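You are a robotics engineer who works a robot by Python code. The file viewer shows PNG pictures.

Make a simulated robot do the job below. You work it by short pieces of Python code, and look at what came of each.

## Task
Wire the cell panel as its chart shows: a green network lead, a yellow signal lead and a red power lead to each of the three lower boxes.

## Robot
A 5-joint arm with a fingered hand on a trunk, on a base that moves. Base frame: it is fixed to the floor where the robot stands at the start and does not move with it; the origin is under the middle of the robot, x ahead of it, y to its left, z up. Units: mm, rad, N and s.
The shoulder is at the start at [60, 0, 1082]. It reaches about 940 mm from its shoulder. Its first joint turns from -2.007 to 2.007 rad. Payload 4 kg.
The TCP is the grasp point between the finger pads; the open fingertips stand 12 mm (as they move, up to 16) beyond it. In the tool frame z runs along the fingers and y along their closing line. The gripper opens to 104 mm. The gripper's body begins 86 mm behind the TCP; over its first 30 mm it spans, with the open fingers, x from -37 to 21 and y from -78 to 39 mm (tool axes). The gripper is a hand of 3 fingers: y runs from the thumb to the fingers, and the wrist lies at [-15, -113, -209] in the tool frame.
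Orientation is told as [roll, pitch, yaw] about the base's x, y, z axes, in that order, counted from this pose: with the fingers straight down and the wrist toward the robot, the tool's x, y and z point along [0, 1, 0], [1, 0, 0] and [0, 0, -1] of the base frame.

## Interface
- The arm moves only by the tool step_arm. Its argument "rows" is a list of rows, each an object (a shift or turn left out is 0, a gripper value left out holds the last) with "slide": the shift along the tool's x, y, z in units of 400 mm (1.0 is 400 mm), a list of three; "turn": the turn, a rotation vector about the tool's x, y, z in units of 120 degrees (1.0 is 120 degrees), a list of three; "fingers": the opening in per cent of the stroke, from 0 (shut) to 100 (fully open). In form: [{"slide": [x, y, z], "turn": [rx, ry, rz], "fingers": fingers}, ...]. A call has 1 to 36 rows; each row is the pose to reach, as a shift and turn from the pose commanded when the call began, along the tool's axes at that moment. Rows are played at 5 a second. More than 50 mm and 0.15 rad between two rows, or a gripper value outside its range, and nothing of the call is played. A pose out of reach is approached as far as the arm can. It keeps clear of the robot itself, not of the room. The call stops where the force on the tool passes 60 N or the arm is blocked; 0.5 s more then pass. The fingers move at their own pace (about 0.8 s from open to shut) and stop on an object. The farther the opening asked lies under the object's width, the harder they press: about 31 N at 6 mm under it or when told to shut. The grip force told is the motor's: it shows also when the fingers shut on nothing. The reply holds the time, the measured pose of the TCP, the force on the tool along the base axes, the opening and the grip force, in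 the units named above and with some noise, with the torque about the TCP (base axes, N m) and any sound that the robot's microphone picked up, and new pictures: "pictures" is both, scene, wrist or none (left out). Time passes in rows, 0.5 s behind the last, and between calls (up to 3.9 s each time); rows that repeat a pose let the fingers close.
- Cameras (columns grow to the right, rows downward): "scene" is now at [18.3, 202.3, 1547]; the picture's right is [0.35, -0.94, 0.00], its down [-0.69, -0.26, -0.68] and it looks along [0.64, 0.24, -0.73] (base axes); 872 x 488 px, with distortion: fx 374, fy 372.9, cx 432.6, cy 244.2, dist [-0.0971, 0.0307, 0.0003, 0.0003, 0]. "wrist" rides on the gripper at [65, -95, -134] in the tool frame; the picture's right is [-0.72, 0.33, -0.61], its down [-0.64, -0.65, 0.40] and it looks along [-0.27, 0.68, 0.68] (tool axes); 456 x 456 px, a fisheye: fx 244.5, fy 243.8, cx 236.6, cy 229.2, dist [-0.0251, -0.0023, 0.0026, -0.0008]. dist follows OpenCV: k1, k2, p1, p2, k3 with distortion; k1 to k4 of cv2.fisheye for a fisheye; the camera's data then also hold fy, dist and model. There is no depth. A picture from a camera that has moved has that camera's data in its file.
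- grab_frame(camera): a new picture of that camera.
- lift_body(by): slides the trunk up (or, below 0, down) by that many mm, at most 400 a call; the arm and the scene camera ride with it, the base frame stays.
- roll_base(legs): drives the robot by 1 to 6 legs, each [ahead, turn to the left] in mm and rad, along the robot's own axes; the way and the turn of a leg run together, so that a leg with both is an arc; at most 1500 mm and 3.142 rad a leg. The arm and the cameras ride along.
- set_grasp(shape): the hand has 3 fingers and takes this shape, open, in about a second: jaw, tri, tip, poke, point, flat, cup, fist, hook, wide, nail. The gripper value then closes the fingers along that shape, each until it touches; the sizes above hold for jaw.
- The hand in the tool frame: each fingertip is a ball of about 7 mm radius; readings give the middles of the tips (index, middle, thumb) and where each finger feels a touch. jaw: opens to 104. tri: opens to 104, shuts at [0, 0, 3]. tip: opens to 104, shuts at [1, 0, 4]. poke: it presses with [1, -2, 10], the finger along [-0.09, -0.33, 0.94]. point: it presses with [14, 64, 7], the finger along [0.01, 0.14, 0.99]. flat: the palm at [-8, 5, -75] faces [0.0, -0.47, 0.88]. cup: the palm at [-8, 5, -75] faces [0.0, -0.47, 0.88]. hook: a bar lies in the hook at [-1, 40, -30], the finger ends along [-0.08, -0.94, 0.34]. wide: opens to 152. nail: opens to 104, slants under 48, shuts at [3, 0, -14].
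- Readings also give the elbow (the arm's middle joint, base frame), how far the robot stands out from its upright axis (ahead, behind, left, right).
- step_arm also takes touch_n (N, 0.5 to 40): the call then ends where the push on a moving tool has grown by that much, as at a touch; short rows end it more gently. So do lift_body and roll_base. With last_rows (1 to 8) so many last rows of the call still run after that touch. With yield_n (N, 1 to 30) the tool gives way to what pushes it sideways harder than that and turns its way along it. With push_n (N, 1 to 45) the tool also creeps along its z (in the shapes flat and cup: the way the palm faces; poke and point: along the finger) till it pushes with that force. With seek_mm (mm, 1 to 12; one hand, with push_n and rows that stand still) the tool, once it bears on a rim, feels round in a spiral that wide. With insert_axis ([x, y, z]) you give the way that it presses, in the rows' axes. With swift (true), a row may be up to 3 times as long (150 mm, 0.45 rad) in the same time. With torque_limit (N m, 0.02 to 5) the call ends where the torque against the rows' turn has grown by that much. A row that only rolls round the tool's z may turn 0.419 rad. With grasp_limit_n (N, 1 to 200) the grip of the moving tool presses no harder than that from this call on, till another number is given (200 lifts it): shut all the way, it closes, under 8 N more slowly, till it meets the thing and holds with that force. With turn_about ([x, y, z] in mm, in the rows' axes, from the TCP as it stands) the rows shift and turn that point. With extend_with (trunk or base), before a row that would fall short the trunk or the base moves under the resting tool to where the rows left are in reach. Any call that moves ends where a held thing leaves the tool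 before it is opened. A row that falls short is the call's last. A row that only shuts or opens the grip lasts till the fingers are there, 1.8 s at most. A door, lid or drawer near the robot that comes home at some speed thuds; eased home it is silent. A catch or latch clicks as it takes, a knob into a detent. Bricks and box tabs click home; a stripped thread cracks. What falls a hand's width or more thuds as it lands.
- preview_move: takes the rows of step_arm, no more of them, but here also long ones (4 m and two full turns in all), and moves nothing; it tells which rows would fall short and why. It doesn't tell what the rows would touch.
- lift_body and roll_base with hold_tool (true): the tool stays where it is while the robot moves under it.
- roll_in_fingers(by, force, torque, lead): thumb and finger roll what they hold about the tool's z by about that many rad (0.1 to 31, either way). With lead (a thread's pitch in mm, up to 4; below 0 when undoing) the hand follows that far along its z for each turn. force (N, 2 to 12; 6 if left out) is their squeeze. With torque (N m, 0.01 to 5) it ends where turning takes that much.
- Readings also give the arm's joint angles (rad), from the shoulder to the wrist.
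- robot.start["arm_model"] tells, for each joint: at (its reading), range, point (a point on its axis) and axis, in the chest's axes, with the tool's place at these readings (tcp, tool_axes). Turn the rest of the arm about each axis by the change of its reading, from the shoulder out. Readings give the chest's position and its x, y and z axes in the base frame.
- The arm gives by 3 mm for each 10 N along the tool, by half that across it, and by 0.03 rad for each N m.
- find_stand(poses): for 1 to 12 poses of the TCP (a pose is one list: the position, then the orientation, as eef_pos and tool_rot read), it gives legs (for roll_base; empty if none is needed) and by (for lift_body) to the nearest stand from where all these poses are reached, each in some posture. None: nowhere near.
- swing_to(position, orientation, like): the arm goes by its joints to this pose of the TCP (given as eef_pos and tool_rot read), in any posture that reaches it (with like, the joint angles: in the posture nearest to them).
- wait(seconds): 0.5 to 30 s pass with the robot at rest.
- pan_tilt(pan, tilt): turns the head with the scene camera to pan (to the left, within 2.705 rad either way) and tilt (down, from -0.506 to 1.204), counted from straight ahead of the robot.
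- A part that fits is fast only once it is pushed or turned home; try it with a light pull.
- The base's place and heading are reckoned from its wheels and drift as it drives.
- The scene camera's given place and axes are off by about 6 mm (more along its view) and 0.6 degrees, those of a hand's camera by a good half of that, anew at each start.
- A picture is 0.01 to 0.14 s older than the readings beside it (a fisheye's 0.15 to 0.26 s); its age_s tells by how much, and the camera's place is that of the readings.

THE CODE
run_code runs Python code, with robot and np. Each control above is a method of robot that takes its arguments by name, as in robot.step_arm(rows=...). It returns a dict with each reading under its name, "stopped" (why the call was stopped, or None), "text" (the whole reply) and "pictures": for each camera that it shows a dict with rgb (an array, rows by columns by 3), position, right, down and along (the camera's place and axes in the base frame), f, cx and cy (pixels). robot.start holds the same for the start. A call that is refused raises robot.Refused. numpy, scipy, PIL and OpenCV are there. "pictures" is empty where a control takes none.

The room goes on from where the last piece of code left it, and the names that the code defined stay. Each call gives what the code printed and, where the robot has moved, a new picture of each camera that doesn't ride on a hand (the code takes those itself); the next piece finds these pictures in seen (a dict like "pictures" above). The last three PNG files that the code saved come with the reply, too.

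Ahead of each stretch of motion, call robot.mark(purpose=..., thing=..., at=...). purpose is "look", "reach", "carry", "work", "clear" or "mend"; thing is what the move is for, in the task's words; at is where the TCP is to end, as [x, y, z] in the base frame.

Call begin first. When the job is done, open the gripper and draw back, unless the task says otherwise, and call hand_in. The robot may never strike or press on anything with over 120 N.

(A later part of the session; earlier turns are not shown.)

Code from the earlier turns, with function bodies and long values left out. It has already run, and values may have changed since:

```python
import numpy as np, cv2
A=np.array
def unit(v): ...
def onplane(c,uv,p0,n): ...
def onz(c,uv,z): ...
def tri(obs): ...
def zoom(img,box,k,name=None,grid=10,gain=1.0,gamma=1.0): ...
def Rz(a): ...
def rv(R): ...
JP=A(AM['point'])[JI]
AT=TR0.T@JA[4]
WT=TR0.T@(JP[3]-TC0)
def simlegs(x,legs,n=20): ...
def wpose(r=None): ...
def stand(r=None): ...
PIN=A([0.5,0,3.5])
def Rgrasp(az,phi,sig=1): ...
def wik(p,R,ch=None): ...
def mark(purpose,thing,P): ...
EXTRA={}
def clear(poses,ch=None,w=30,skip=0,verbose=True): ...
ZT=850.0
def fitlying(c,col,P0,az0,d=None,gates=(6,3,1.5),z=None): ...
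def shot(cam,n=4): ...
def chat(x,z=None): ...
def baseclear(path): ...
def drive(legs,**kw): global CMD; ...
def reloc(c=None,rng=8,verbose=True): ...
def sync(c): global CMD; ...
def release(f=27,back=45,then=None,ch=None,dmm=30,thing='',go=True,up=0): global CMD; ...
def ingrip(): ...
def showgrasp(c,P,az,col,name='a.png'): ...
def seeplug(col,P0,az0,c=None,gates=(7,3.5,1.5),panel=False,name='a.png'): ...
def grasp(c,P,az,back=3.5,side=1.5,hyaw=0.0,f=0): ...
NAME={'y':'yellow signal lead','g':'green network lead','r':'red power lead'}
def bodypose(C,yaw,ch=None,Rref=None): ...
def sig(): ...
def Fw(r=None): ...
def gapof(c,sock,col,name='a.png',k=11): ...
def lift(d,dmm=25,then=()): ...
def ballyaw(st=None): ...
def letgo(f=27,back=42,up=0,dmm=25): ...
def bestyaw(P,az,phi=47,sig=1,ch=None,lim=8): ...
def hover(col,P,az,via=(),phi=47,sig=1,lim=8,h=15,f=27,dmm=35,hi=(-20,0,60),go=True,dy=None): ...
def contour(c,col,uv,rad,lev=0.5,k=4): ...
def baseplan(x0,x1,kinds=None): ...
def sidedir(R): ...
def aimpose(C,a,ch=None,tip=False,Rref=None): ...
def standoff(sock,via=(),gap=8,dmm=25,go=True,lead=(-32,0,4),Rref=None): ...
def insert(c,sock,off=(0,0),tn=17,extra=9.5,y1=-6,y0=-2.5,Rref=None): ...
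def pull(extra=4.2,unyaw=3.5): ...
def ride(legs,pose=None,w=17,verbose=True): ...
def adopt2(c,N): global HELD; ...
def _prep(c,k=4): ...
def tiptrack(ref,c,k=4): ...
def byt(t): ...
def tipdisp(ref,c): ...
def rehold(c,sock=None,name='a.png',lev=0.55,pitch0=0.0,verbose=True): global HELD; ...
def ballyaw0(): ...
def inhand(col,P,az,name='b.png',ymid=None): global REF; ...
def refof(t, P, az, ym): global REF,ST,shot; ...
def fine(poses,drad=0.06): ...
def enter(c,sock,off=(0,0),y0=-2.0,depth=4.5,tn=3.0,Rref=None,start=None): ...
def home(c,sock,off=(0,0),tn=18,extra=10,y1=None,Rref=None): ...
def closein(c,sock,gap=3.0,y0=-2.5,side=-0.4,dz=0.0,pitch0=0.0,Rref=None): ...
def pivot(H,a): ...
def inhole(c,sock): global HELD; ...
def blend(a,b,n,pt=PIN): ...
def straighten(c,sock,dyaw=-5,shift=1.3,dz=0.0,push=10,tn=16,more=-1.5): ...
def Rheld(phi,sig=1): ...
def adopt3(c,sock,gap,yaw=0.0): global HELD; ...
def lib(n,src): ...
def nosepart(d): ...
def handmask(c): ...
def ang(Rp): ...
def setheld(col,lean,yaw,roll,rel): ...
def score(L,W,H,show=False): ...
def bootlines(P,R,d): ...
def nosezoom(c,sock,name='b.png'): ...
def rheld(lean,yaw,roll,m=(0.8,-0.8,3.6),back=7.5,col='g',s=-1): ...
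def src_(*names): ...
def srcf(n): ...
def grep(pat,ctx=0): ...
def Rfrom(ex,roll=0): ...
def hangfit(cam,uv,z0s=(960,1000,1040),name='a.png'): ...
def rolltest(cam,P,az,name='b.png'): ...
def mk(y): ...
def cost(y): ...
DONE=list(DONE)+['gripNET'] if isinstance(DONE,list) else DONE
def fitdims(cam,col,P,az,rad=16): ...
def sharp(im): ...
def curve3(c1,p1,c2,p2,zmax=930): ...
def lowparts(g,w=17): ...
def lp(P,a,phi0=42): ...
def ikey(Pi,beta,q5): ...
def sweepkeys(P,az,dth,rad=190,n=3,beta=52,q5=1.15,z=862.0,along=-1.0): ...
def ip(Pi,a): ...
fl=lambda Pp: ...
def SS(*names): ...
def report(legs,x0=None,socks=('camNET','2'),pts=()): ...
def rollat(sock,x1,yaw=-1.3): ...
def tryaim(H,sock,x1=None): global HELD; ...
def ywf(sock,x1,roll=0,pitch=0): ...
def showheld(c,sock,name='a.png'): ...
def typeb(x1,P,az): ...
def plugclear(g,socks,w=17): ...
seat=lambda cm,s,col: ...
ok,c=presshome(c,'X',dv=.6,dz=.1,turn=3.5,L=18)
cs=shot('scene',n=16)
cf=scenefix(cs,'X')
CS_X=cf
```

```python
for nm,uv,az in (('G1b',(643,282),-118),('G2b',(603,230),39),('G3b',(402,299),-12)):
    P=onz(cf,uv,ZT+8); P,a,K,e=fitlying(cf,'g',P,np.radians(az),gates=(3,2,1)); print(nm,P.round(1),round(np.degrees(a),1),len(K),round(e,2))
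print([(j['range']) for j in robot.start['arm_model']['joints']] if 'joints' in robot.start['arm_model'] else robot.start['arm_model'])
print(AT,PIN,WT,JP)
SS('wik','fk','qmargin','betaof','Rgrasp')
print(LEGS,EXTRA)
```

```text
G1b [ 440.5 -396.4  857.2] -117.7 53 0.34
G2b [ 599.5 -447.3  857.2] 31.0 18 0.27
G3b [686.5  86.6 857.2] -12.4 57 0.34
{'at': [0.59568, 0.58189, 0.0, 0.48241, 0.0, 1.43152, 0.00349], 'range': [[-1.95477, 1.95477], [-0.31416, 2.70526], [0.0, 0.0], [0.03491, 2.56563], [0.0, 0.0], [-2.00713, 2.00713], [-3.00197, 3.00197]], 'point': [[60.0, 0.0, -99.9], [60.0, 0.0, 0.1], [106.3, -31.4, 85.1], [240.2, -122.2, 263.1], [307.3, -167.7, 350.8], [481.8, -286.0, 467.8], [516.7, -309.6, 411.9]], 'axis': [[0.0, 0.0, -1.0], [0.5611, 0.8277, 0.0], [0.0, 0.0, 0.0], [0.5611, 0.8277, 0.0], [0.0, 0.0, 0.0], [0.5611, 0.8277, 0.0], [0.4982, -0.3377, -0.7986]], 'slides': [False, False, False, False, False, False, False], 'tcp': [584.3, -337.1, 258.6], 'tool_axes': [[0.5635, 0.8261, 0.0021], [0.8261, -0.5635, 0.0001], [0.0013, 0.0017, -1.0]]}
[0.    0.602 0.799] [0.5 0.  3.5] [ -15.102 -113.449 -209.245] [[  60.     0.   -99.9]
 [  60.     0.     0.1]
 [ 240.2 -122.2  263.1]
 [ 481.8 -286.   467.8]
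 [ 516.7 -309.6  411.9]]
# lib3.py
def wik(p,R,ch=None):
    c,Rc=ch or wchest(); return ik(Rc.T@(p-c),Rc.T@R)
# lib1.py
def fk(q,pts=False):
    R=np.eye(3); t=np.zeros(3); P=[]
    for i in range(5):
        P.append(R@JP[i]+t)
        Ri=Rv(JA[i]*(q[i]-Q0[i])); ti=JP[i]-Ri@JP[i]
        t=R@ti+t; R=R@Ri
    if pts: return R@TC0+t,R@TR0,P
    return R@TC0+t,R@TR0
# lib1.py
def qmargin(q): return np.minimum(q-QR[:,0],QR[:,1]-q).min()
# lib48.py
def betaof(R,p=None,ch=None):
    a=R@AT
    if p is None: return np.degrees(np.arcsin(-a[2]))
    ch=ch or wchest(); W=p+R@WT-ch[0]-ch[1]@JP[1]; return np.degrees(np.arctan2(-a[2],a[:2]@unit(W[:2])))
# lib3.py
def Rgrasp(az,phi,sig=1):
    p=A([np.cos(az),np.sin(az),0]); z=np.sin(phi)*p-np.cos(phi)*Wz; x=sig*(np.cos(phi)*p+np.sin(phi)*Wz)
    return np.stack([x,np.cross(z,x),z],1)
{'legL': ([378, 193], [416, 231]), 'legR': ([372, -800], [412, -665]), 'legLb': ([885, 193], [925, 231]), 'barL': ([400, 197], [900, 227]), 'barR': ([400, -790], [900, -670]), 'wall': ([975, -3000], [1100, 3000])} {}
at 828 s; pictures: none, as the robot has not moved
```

```python
G1P=A([440.5,-396.4,859.7]); G1AZ=-117.7
def standfor(sh,hd): return A([sh[0]-60*np.cos(np.radians(hd)),sh[1]-60*np.sin(np.radians(hd)),np.radians(hd)])
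for phi in (28,33,38,44):
    R=Rgrasp(np.radians(G1AZ),np.radians(phi),1); p=G1P-R@PIN; W=p+R@WT; a=R@AT; d=-unit(a[:2])
    for D in (480,540,600,660):
        sh=W[:2]-d*D; x=standfor(sh,-75); ch=chat(x); q,e,rr=wik(p,R,ch)
        print(phi,'D',D,'sh',sh.round(),'W',W.round(),'q',q.round(2),'e %.1f rr %.2f'%(e,rr),'beta %.0f'%betaof(R,p,ch),baseclear([x]))
# sign of q5 at beta 90
x=standfor((60,-500),-75); ch=chat(x)
for q5 in (-2,-1,0,1.15):
    p,R=pose5(A([440,-396,900.]),90,q5,ch); H=fakeheld('g',40); ax=R@H['R'][:,0]; print(q5,np.degrees(np.arctan2(ax[1],ax[0])).round(),np.degrees(np.arcsin(ax[2])).round())
```

```text
28 D 480 sh [ 115. -384.] W [ 594. -349. 1040.] q [-1.38  0.71  1.83  1.38 -2.42] e -0.0 rr 0.69 beta 135 {'legL': 263, 'legR': 109, 'barR': 131, 'edge': 226}
28 D 540 sh [  55. -388.] W [ 594. -349. 1040.] q [-1.38  0.83  1.58  1.51 -2.42] e -0.0 rr 0.78 beta 135 {'legL': 297, 'legR': 146, 'edge': 286}
28 D 600 sh [  -5. -393.] W [ 594. -349. 1040.] q [-1.38  0.98  1.28  1.67 -2.42] e -0.0 rr 0.86 beta 135 {'legL': 335, 'edge': 346}
28 D 660 sh [ -64. -397.] W [ 594. -349. 1040.] q [-1.38  1.19  0.87  1.87 -2.42] e -0.0 rr 0.95 beta 135 {'legL': 376, 'edge': 406}
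33 D 480 sh [ 126. -403.] W [ 601. -335. 1030.] q [-1.45  0.74  1.83  1.41 -2.32] e 0.0 rr 0.69 beta 138 {'legL': 275, 'legR': 87, 'barR': 109, 'edge': 216}
33 D 540 sh [  66. -412.] W [ 601. -335. 1030.] q [-1.45  0.86  1.58  1.55 -2.32] e 0.0 rr 0.78 beta 138 {'legL': 311, 'legR': 121, 'barR': 145, 'edge': 275}
33 D 600 sh [   7. -420.] W [ 601. -335. 1030.] q [-1.45  1.    1.28  1.7  -2.32] e 0.0 rr 0.86 beta 138 {'legL': 351, 'edge': 335}
33 D 660 sh [ -52. -429.] W [ 601. -335. 1030.] q [-1.45  1.21  0.86  1.91 -2.32] e 0.0 rr 0.95 beta 138 {'legL': 393, 'edge': 394}
38 D 480 sh [ 137. -418.] W [ 608. -322. 1018.] q [-1.51  0.76  1.82  1.44 -2.23] e -0.0 rr 0.69 beta 141 {'legL': 284, 'legR': 68, 'barR': 90, 'edge': 204}
38 D 540 sh [  78. -430.] W [ 608. -322. 1018.] q [-1.51  0.88  1.57  1.58 -2.23] e 0.0 rr 0.78 beta 141 {'legL': 321, 'legR': 100, 'barR': 124, 'edge': 263}
38 D 600 sh [  20. -442.] W [ 608. -322. 1018.] q [-1.51  1.03  1.27  1.74 -2.23] e 0.0 rr 0.86 beta 141 {'legL': 362, 'legR': 137, 'edge': 322}
38 D 660 sh [ -39. -454.] W [ 608. -322. 1018.] q [-1.51  1.23  0.85  1.95 -2.23] e 0.0 rr 0.95 beta 141 {'legL': 405, 'edge': 381}
44 D 480 sh [ 151. -432.] W [ 615. -308. 1002.] q [-1.57  0.8   1.81  1.49 -2.13] e 0.0 rr 0.70 beta 145 {'legL': 291, 'legR': 49, 'barR': 71, 'edge': 190}
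44 D 540 sh [  93. -448.] W [ 615. -308. 1002.] q [-1.57  0.91  1.56  1.62 -2.13] e 0.0 rr 0.78 beta 145 {'legL': 330, 'legR': 77, 'barR': 101, 'edge': 248}
44 D 600 sh [  35. -463.] W [ 615. -308. 1002.] q [-1.57  1.06  1.26  1.79 -2.13] e 0.0 rr 0.87 beta 145 {'legL': 372, 'legR': 112, 'barR': 137, 'edge': 306}
44 D 660 sh [ -23. -479.] W [ 615. -308. 1002.] q [-1.57  1.26  0.84  2.   -2.13] e 0.0 rr 0.95 beta 145 {'legL': 416, 'edge': 364}
-2 -107.0 -31.0
-1 -167.0 -31.0
0 130.0 -31.0
1.15 60.0 -31.0
at 828 s; pictures: none, as the robot has not moved
```

```python
keys=[(555,-362,1075,58,.75),(485,-345,1050,80,-.3),(445,-335,1005,90,-1.3)]
sync(c); pa=letoff(keys,go=False)
print([plugclear(g,['X','Y','C'],w=27) for g in pa[:5]])
r=letoff(keys)
cs=shot('scene',n=12); cf=scenefix(cs); CS_X2=cf
zoom(cf,(500,150,680,310),10,'a.png',10,gain=1.7)
c=shot('wrist'); zoom(c,(0,0,456,456),3,'b.png',50,gain=1.4)
```

```text
clear {'boxes': (37.7, 0, 1)} qmargin 0.18 reach 1.013
23 rows
[{'X': (5.6, 0), 'Y': (5.7, 0), 'C': (59.5, 1)}, {'X': (24.4, 0), 'Y': (20.6, 0), 'C': (73.2, 1)}, {'X': (52.7, 0), 'Y': (52.5, 0), 'C': (87.9, 1)}, {'X': (73.9, 0), 'Y': (76.5, 0), 'C': (102.1, 1)}, {'X': (90.5, 0), 'Y': (94.7, 0), 'C': (115.5, 1)}]
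clear {'boxes': (37.7, 0, 1)} qmargin 0.18 reach 1.013
23 rows
Traceback (most recent call last):
  File "code480", line 4, in <module>
    r=letoff(keys)
AssertionError
at 828 s; pictures: none, as the robot has not moved
```

```python
keys=[(545,-345,1055,55,.75),(470,-320,1025,75,-.3),(425,-300,990,90,-1.3)]
sync(c if 'tool' in c else reloc(verbose=False)); pa=letoff(keys,go=False)
print([round(wik(*g)[2],3) for g in pa])
```

```text
clear {'boxes': (36.9, 0, 1)} qmargin 0.70 reach 0.936
23 rows
[np.float64(0.941), np.float64(0.925), np.float64(0.899), np.float64(0.888), np.float64(0.886), np.float64(0.889), np.float64(0.895), np.float64(0.902), np.float64(0.909), np.float64(0.915), np.float64(0.921), np.float64(0.926), np.float64(0.93), np.float64(0.933), np.float64(0.935), np.float64(0.936), np.float64(0.936), np.float64(0.935), np.float64(0.933), np.float64(0.93), np.float64(0.927), np.float64(0.924), np.float64(0.923)]
at 828 s; pictures: none, as the robot has not moved
```

```python
r=letoff(keys)
cs=shot('scene',n=12); cf=scenefix(cs); CS_X2=cf
zoom(cf,(500,150,680,310),10,'a.png',10,gain=1.7)
c=shot('wrist'); zoom(c,(0,0,456,456),3,'b.png',50,gain=1.4)
```

```text
clear {'boxes': (36.9, 0, 1)} qmargin 0.70 reach 0.936
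23 rows
t 834.1 pinch [ 424.  -299.2  990.8] F [-0.1  0.1 -0.4] M [-0.03 -0.   -0.01] w 29.1 g 0.0 tips [[0.6, 21.5, 3.7], [-8.9, -4.2, -47.4], [0.2, -21.7, 3.1]] stop None
    joints allow a turn about the tool's z of: [0.0, 0.0]
    stops so far: 1
    err to aim [-0.9  0.8  0.8] [0.05 0.11 0.24]
at 834 s; pictures: scene, a.png, b.png
```

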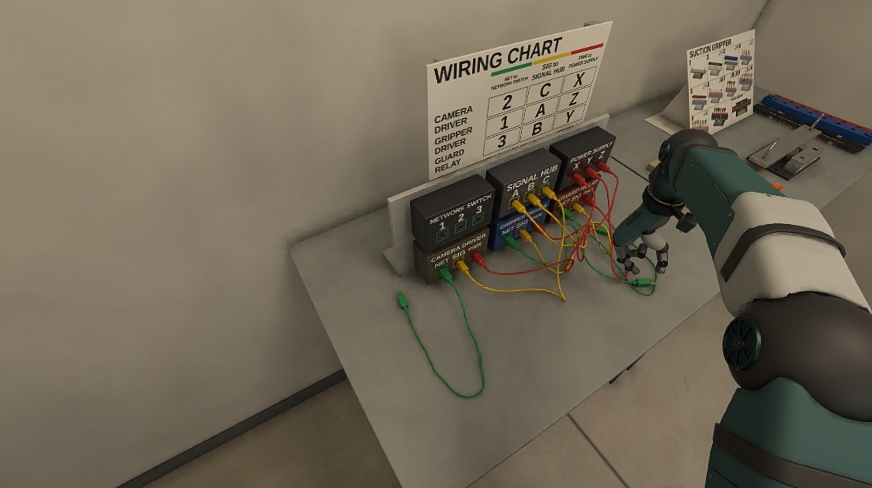

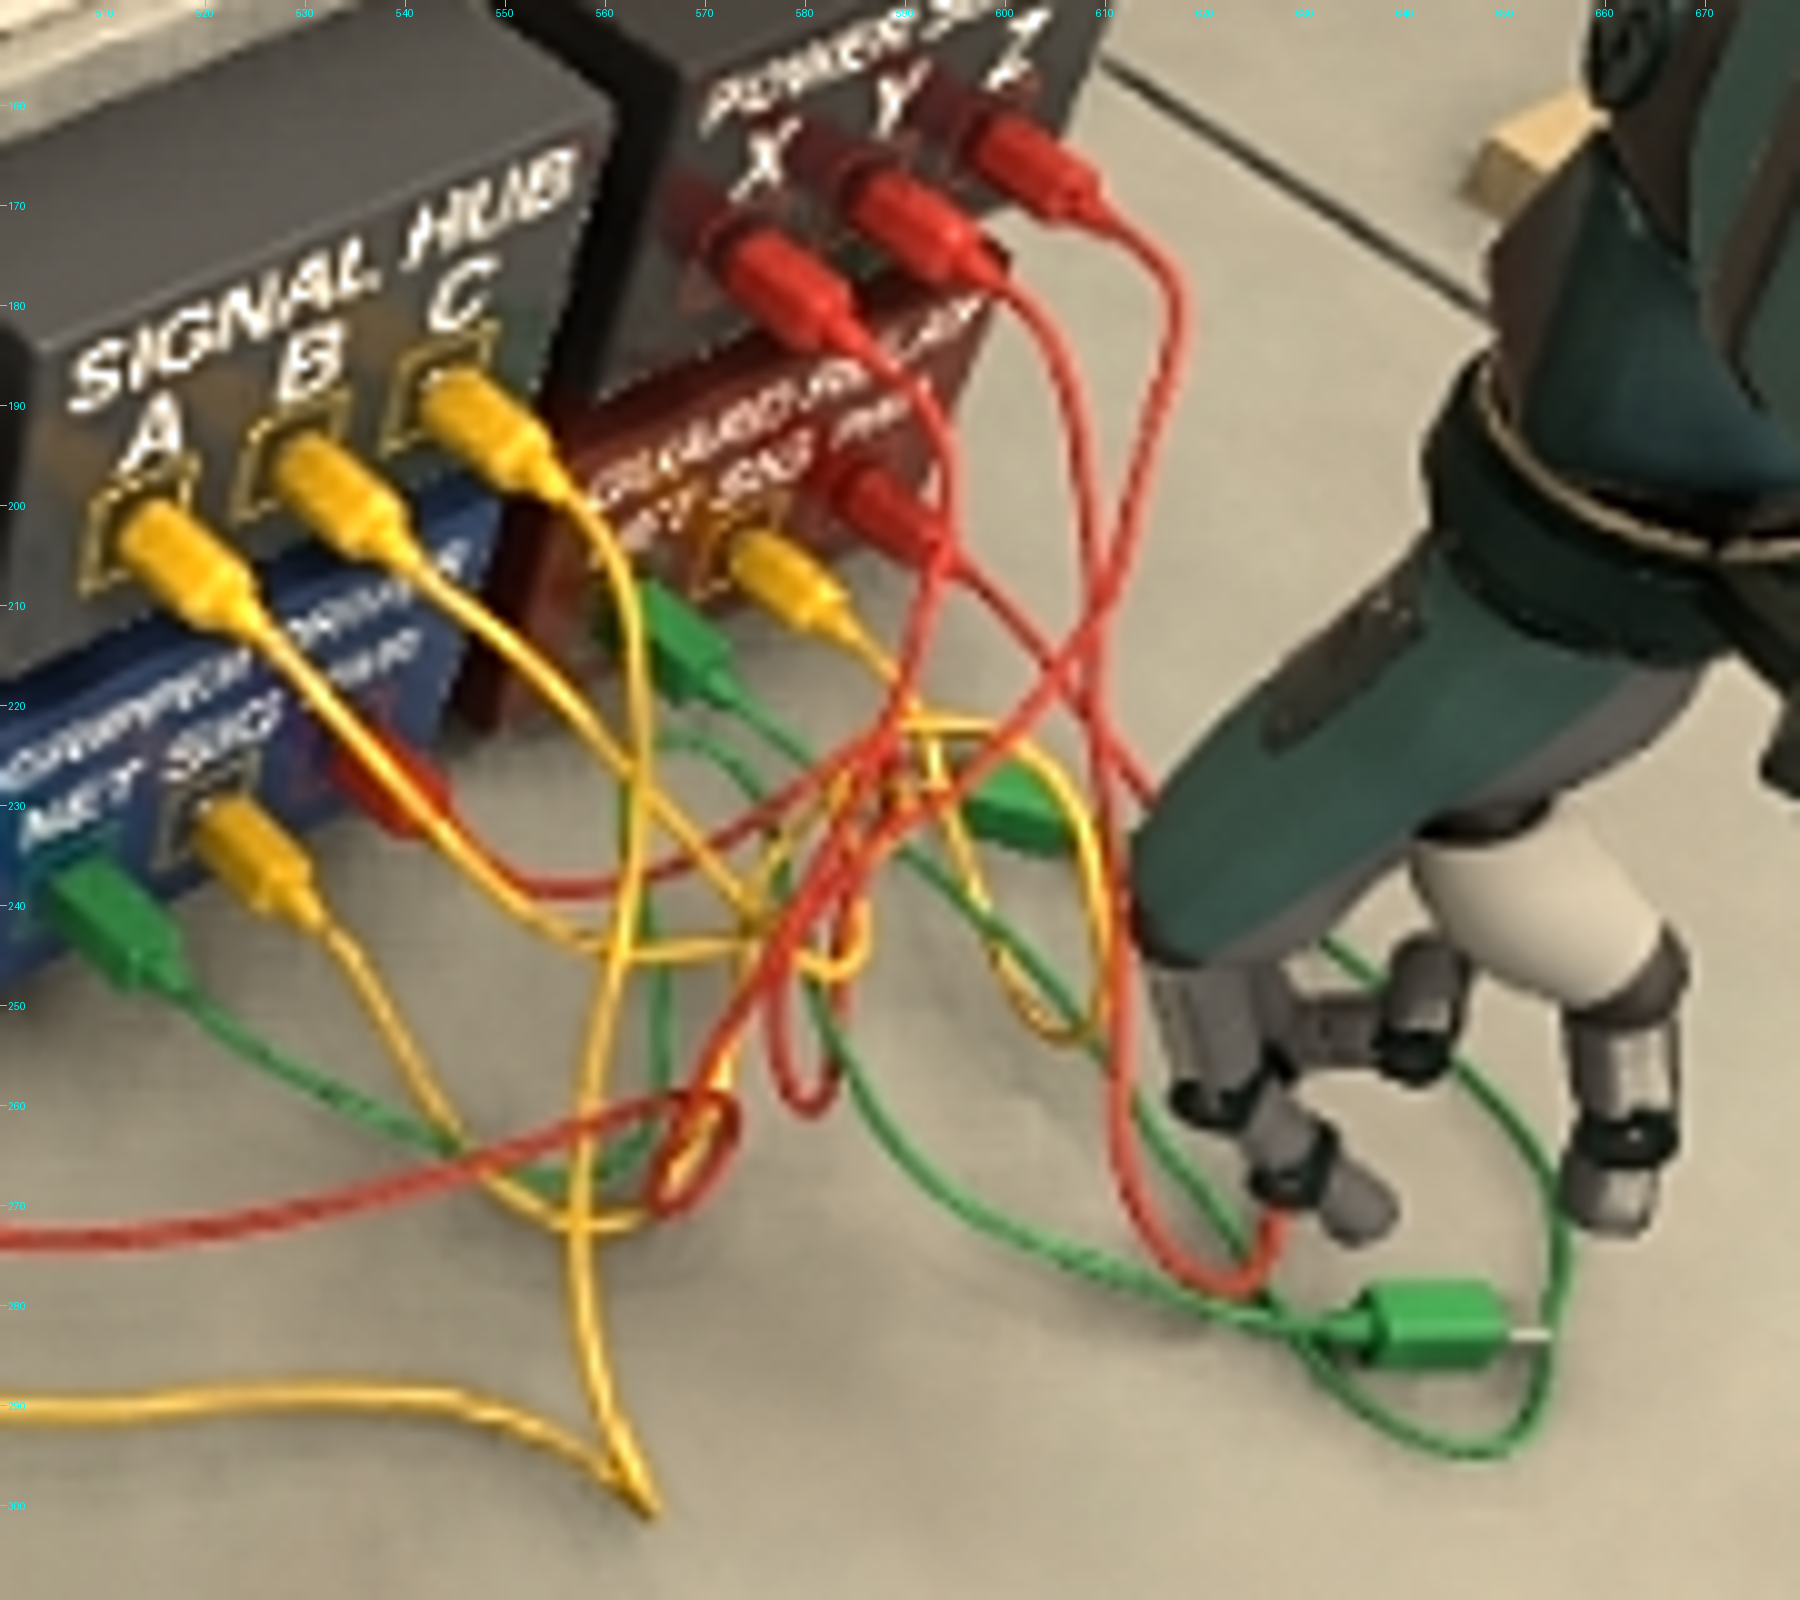

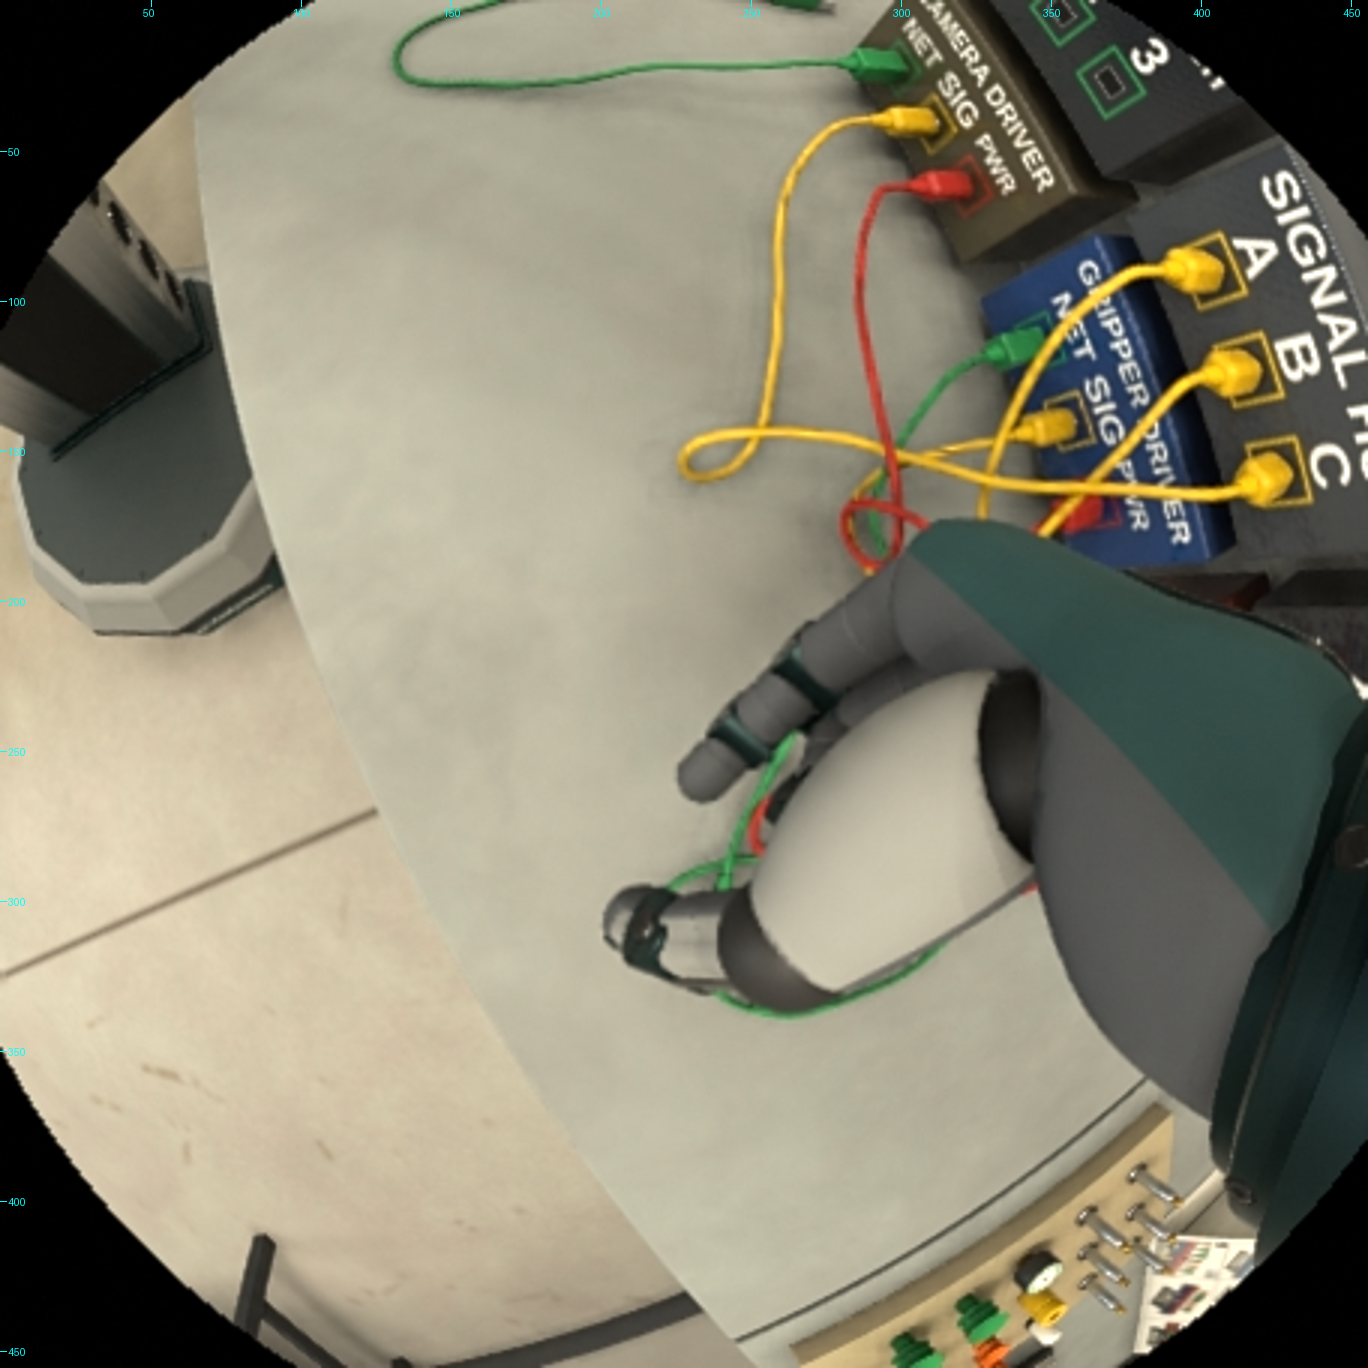

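```python
c=reloc(c); x0=stand(); x1=standfor((12,-422),-72); legs=legs2(x1); pa=simlegs(x0,legs); print(np.round(legs,2),baseclear(pa),pa[::5].round(2))
g=wpose()
for x in pa[::5]:
    q,e,rr=wik(g[0],g[1],chat(x)); print(q.round(2),round(e,1),round(rr,2))
```

```text
panel n 120 med px 0.07 shift [-3.7 -2.6  0.5] rot [ 0.05 -0.17  0.25] sd [0.68 0.89 0.77]
[[339.77  -0.42]
 [253.46   0.63]] {'legL': 20, 'barL': 42, 'edge': 292} [[  29.68  219.91   -1.47]
 [  33.89  135.11   -1.57]
 [  29.25   50.33   -1.68]
 [  15.79  -33.5    -1.78]
 [  -6.33 -115.47   -1.89]
 [ -21.2  -177.     -1.73]
 [ -26.23 -240.1    -1.57]
 [ -21.3  -303.21   -1.41]
 [  -6.53 -364.77   -1.26]]
[-0.65  0.82  1.01  1.31 -1.3 ] -0.0 0.92
[-0.86  0.62  1.36  1.17 -1.2 ] -0.0 0.84
[-1.1   0.5   1.56  1.09 -1.06] -0.0 0.78
[-1.36  0.43  1.66  1.06 -0.9 ] 0.0 0.75
[-1.63  0.43  1.66  1.06 -0.73] 0.0 0.75
[-1.6   0.42  1.68  1.05 -0.61] 0.0 0.74
[-1.58  0.39  1.72  1.03 -0.48] 0.0 0.73
[-1.55  0.37  1.76  1.02 -0.35] 0.0 0.72
[-1.52  0.34  1.8   1.01 -0.21] 0.0 0.7
at 834 s; pictures: none, as the robot has not moved
```

```python
mark('reach',NAME['g'],G1P); g0=wpose()
r=drive(legs,hold_tool=True); print(r['text'][:600]); g1=wpose(); print((g1[0]-g0[0]).round(1),np.degrees(rv(g1[1]@g0[1].T)).round(1))
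c=reloc(rng=25); print(stand())
```

```text
t 846.9 pinch [ 421.6 -307.5  991.8] F [-0.2  0.1 -0.3] M [-0.01  0.02 -0.04] w 28.9 g 0.0 tips [[0.6, 21.5, 3.7], [-8.9, -4.2, -47.4], [0.2, -21.7, 3.1]] stop None
    stops so far: 1
stand [  -4.636 -354.376   -1.279] wanted [  -6.534 -364.771   -1.257]
clock: 846.9
eef_pos: [502.9, 34.5, 995.0]
tool_rot: [-0.001, 0.641, 1.125]
force: [-0.2, 0.0, -0.3]
moment: [-0.02, 0.01, -0.04]
grip_width: 28.9
grasp_force: 0.0
shape: tip
fingertips: [[0.6, 21.5, 3.7], [-8.9, -4.2, -47.4], [0.2, -21.7, 3.1]]
joint angles: [-1.51, 0.318, 0.0, 1.826, 0.0, 0.995, -0.215]
elbow: [336.3, -193.1, 1390.1]
trunk travel left (down, up): [-593.0, 397.0]
robot x, y, heading: [200.4, -267.4, -0.603]
stands out: [286.0, 286.0, 511.0, 326.0]
chest position: [198.4, -270.4, 1080.2]
chest axes: [[0.8251, -0.5651, 0.0], [0.5651, 0.8251, -0.0003], [0.0002, 0.0002, 1.0]]
hea
[ 0.5 -5.9  0.5] [ 0.  -0.4 -1.8]
panel n 124 med px 0.08 shift [-4.9 -3.2 -1.2] rot [-0.14 -0.43  0.91] sd [0.55 0.79 0.74]
[  -6.57  -364.396   -1.263]
at 847 s; pictures: scene
```

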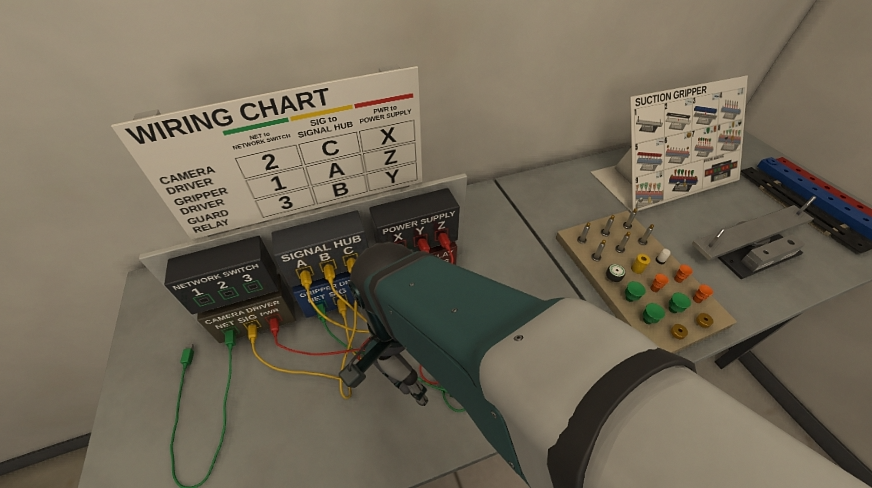

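```python
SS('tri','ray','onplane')
cw=shot('wrist',n=8); cw=reloc(cw); zoom(cw,(180,100,400,360),6,'a.png',20,gain=1.4)
cs=shot('scene',n=8); cf=scenefix(cs); zoom(cf,(230,220,500,430),6,'b.png',20,gain=1.6)
```

```text
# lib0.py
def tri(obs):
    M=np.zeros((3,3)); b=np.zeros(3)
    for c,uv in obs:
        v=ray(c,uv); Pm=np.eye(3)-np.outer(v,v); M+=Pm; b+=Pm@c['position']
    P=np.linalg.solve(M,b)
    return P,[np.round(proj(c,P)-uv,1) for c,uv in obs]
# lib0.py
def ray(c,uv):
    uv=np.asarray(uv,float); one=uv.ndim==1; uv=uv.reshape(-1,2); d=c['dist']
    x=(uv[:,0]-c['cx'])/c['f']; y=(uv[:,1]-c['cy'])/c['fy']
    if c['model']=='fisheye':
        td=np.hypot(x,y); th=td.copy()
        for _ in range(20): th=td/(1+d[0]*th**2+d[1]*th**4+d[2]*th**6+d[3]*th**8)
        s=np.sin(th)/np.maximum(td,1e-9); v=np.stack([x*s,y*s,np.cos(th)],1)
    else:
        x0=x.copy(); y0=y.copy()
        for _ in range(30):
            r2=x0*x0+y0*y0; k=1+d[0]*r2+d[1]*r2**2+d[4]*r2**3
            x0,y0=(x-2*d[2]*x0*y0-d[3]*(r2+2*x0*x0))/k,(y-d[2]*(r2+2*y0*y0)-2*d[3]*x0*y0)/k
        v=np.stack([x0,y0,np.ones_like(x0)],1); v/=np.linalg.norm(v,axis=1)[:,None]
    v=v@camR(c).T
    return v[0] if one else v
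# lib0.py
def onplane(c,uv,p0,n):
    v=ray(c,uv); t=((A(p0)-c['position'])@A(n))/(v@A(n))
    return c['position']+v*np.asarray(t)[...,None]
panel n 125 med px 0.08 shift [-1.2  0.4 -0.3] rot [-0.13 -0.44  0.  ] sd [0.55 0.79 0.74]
at 847 s; pictures: a.png, b.png
```

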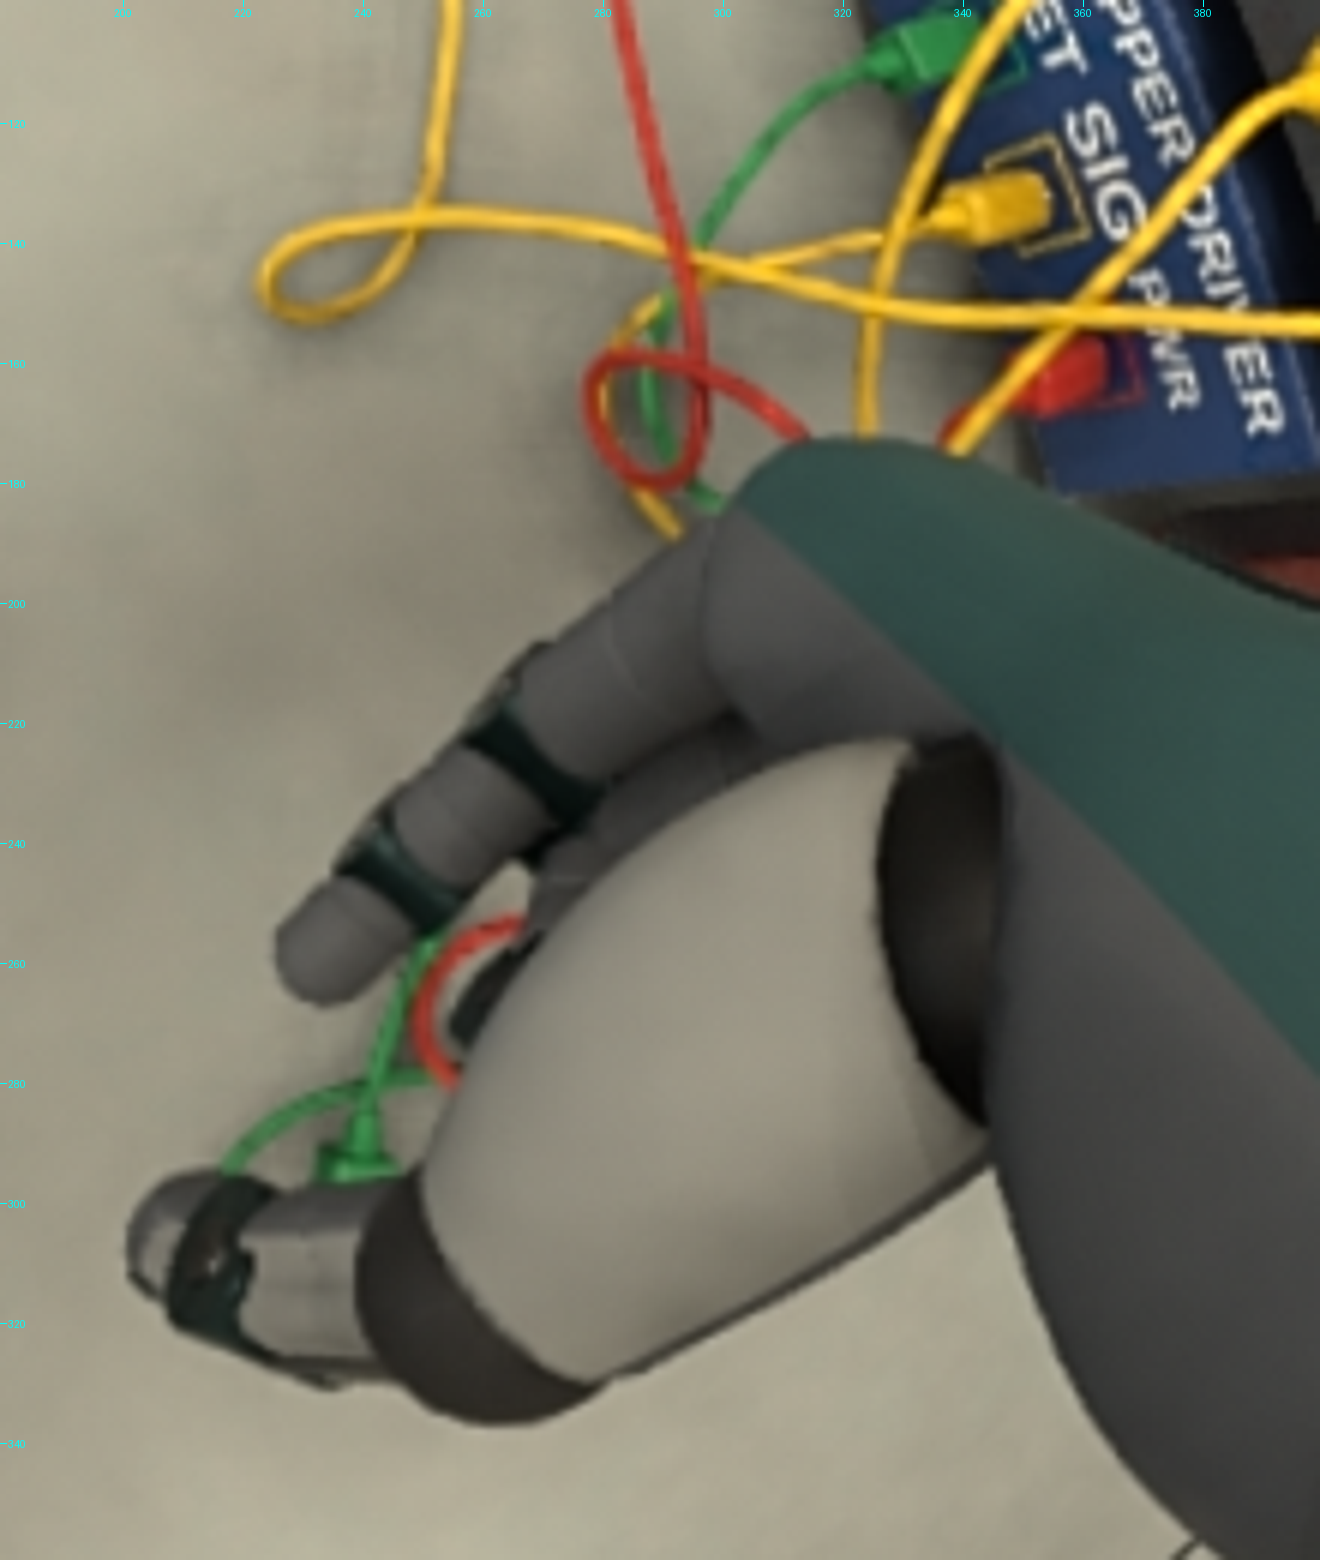

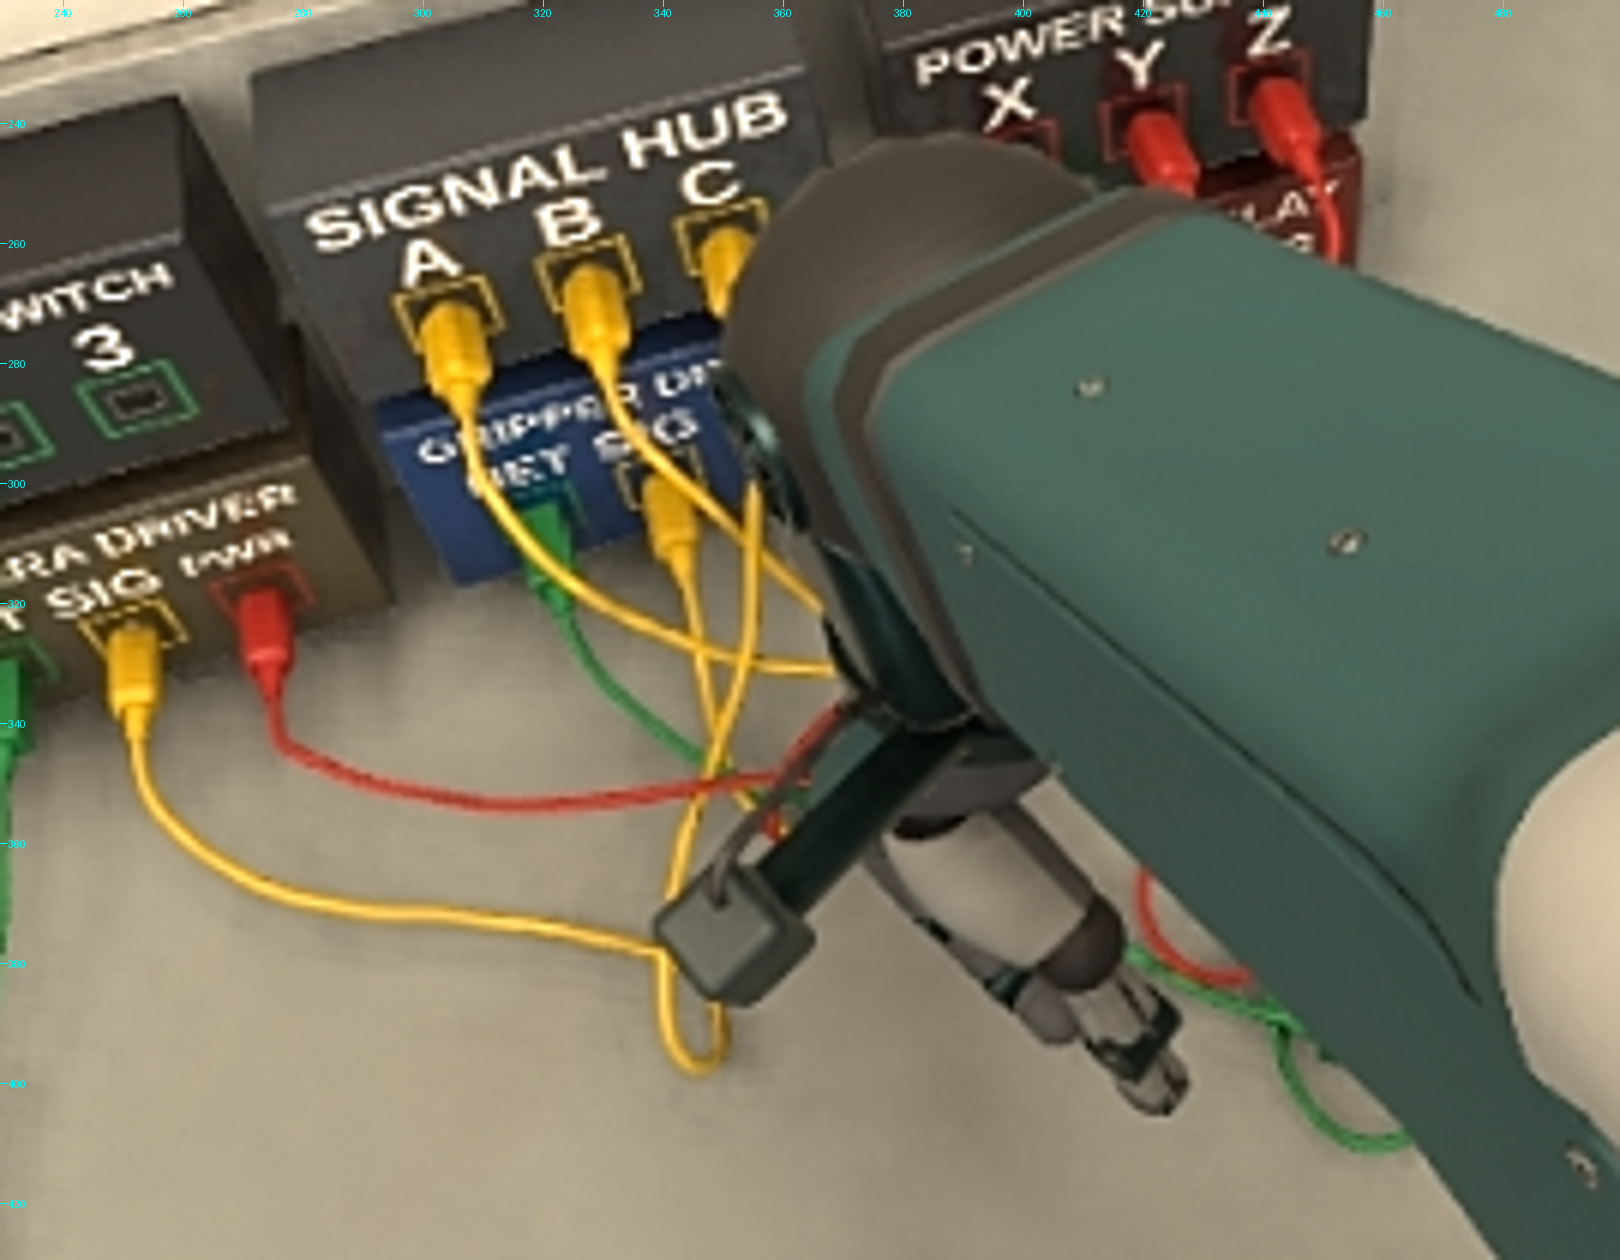

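```python
CS_R=cf; CW_R=cw['fix']
for nm,obs in (('R3 bight',[(CS_X,(622,278.5)),(CS_R,(431,382)),(CW_R,(250,268))]),('Y1 tip',[(CS_X,(565.5,301)),(CS_R,(346,398)),(CW_R,(223.5,147))]),('R2 loop',[(CS_X,(566,270)),(CW_R,(280,172))]),('Y1xR2',[(CS_X,(559,262)),(CS_R,(348,351)),(CW_R,(294,143))])):
    P,e=tri(obs); print(nm,P.round(),e)
def atv(c,uv,v): return onplane(c,uv,[0,v,0],[0,1,0.])
print('X strand',[atv(CS_X2,uv,v).round() for uv,v in (((590,188),-372),((594,197),-368),((591,215),-355),((585,235),-335))])
print('Y strand',[atv(CS_X2,uv,v).round() for uv,v in (((603,181),-415),((608,197),-408),((610,225),-392),((611,255),-372),((615,273),-365))])
print('C strand',[atv(CS_X2,uv,v).round() for uv,v in (((560,203),-278),((563,220),-268),((561,245),-250))])
for phi in (30,33,36,40):
    g=lp(G1P-dirn(G1AZ,0)*2.3,G1AZ,phi); print(phi,round(leanof(g[1],1),1),key5(g).round(2),wik(*g)[0].round(2),round(wik(*g)[2],2),(g[0]+g[1]@WT).round())
```

```text
R3 bight [ 472. -359.  863.] [array([-0.1,  0. ]), array([-0.2,  0.1]), array([0.1, 0.4])]
Y1 tip [ 496. -204.  866.] [array([0.4, 0.7]), array([-0.9, -1.3]), array([-0.5,  1.1])]
R2 loop [ 553. -258.  876.] [array([0.1, 0.1]), array([ 0.3, -0.1])]
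Y1xR2 [ 560. -231.  915.] [array([0.4, 0.3]), array([-0.8, -1.6]), array([-1.6,  0.9])]
X strand [array([ 637., -372., 1005.]), array([ 618., -368.,  995.]), array([ 601., -355.,  960.]), array([ 585., -335.,  919.])]
Y strand [array([ 637., -415., 1007.]), array([ 607., -408.,  984.]), array([ 567., -392.,  937.]), array([ 524., -372.,  885.]), array([ 493., -365.,  856.])]
C strand [array([ 637., -278., 1005.]), array([ 610., -268.,  982.]), array([ 583., -250.,  938.])]
30 33.8 [ 441.57 -394.36  859.7   138.4    -2.3 ] [-1.42  1.    1.28  1.7  -2.3 ] 0.86 [ 603. -331. 1028.]
33 33.8 [ 441.57 -394.36  859.7   138.4    -2.3 ] [-1.42  1.    1.28  1.7  -2.3 ] 0.86 [ 603. -331. 1028.]
36 33.8 [ 441.57 -394.36  859.7   138.4    -2.3 ] [-1.42  1.    1.28  1.7  -2.3 ] 0.86 [ 603. -331. 1028.]
40 33.8 [ 441.57 -394.36  859.7   138.4    -2.3 ] [-1.42  1.    1.28  1.7  -2.3 ] 0.86 [ 603. -331. 1028.]
at 847 s; pictures: none, as the robot has not moved
```

```python
Rp=Rz(np.radians(G1AZ))
for uv in ((630,283),(635,289),(640,292.5),(645,294.5),(650,294),(653,290),(655,280),(656,272)):
    P=onz(CS_X,uv,ZT+2); print(uv,P.round(),(Rp.T@(P-G1P)).round(1)[:2])
EXTRA['plugs']=([640,-470,995],[691,-183,1019])
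pa=comedown('g',G1P,G1AZ,via=[(428,-362,945,114,-1.45)],panel=False,go=False,phi0=34,f=23,h=17,dyaw=0.5)
for g in pa[::3]+pa[-1:]: print(key5(g).round(1),(g[0]+g[1]@WT).round())
print(clear(pa,w=23,verbose=False)[0]['plugs'])
```

```text
(630, 283) [ 456. -375.  852.] [-26.1   4.2]
(635, 289) [ 439. -372.  852.] [-21.3 -12.9]
(640, 292.5) [ 426. -374.  852.] [-13.7 -23.1]
(645, 294.5) [ 417. -379.  852.] [ -4.5 -29.3]
(650, 294) [ 411. -390.  852.] [  7.7 -29. ]
(653, 290) [ 414. -405.  852.] [ 19.6 -19.2]
(655, 280) [ 430. -433.  852.] [37.1  7.3]
(656, 272) [ 443. -455.  852.] [50.3 29.4]
clear {'table': (18.1, 18, 1), 'boxes': (35.7, 18, 16), 'plugs': (-2.8, 18, 16)} qmargin 0.28 reach 0.859
19 rows; lean 33.4
[ 419.  -312.7  990.1   90.4   -0.3] [ 461. -308. 1228.]
[ 420.5 -327.5  982.    96.2   -0.6] [ 482. -304. 1215.]
[ 423.3 -342.9  968.4  103.3   -1. ] [ 503. -301. 1192.]
[ 426.8 -357.5  951.1  111.3   -1.3] [ 525. -301. 1164.]
[ 431.2 -371.3  929.5  120.2   -1.7] [ 549. -306. 1130.]
[ 437.4 -384.2  899.4  130.4   -2.1] [ 579. -317. 1083.]
[ 442.5 -392.6  875.   138.2   -2.3] [ 603. -329. 1044.]
[ 442.5 -392.6  875.   138.2   -2.3] [ 603. -329. 1044.]
(-2.8, 18, 16)
at 847 s; pictures: none, as the robot has not moved
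```

```python
EXTRA.pop('plugs')
c,P,az=comedown('g',G1P,G1AZ,via=[(428,-362,945,114,-1.45)],panel=False,phi0=34,f=23,h=17,dyaw=0.5)
c,P,az=seeplug('g',P,np.degrees(az),panel=False,spread=(0,-4,4),gates=(4,2.5,1.5))
zoom(c,(0,0,456,456),3,'b.png',50,gain=1.4)
```

```text
clear {'table': (18.1, 18, 1), 'boxes': (35.7, 18, 16)} qmargin 0.28 reach 0.859
19 rows; lean 33.4
t 851.1 pinch [ 441.1 -392.6  873.4] F [ 0.7 -0.3 -0.1] M [-0.02 -0.02 -0.02] w 22.9 g 0.1 tips [[0.2, 19.0, 3.5], [-8.9, -4.2, -47.4], [0.2, -20.7, 3.3]] stop None
    joints allow a turn about the tool's z of: [0.0, 0.0]
    stops so far: 1
    err to aim [-1.4 -0.1 -1.6] [0.11 0.2  0.08]
plug [ 440.  -394.9  857.2] az -121.9 n 53 e 0.21 pinch rel [-1.9 -0.4 15.9] phi 33.3 hand az -117.2
plug [ 440.  -394.9  857.2] az -121.8 n 52 e 0.22 pinch rel [-1.9 -0.4 15.9] phi 33.3 hand az -117.2
at 851 s; pictures: scene, a.png, b.png
```

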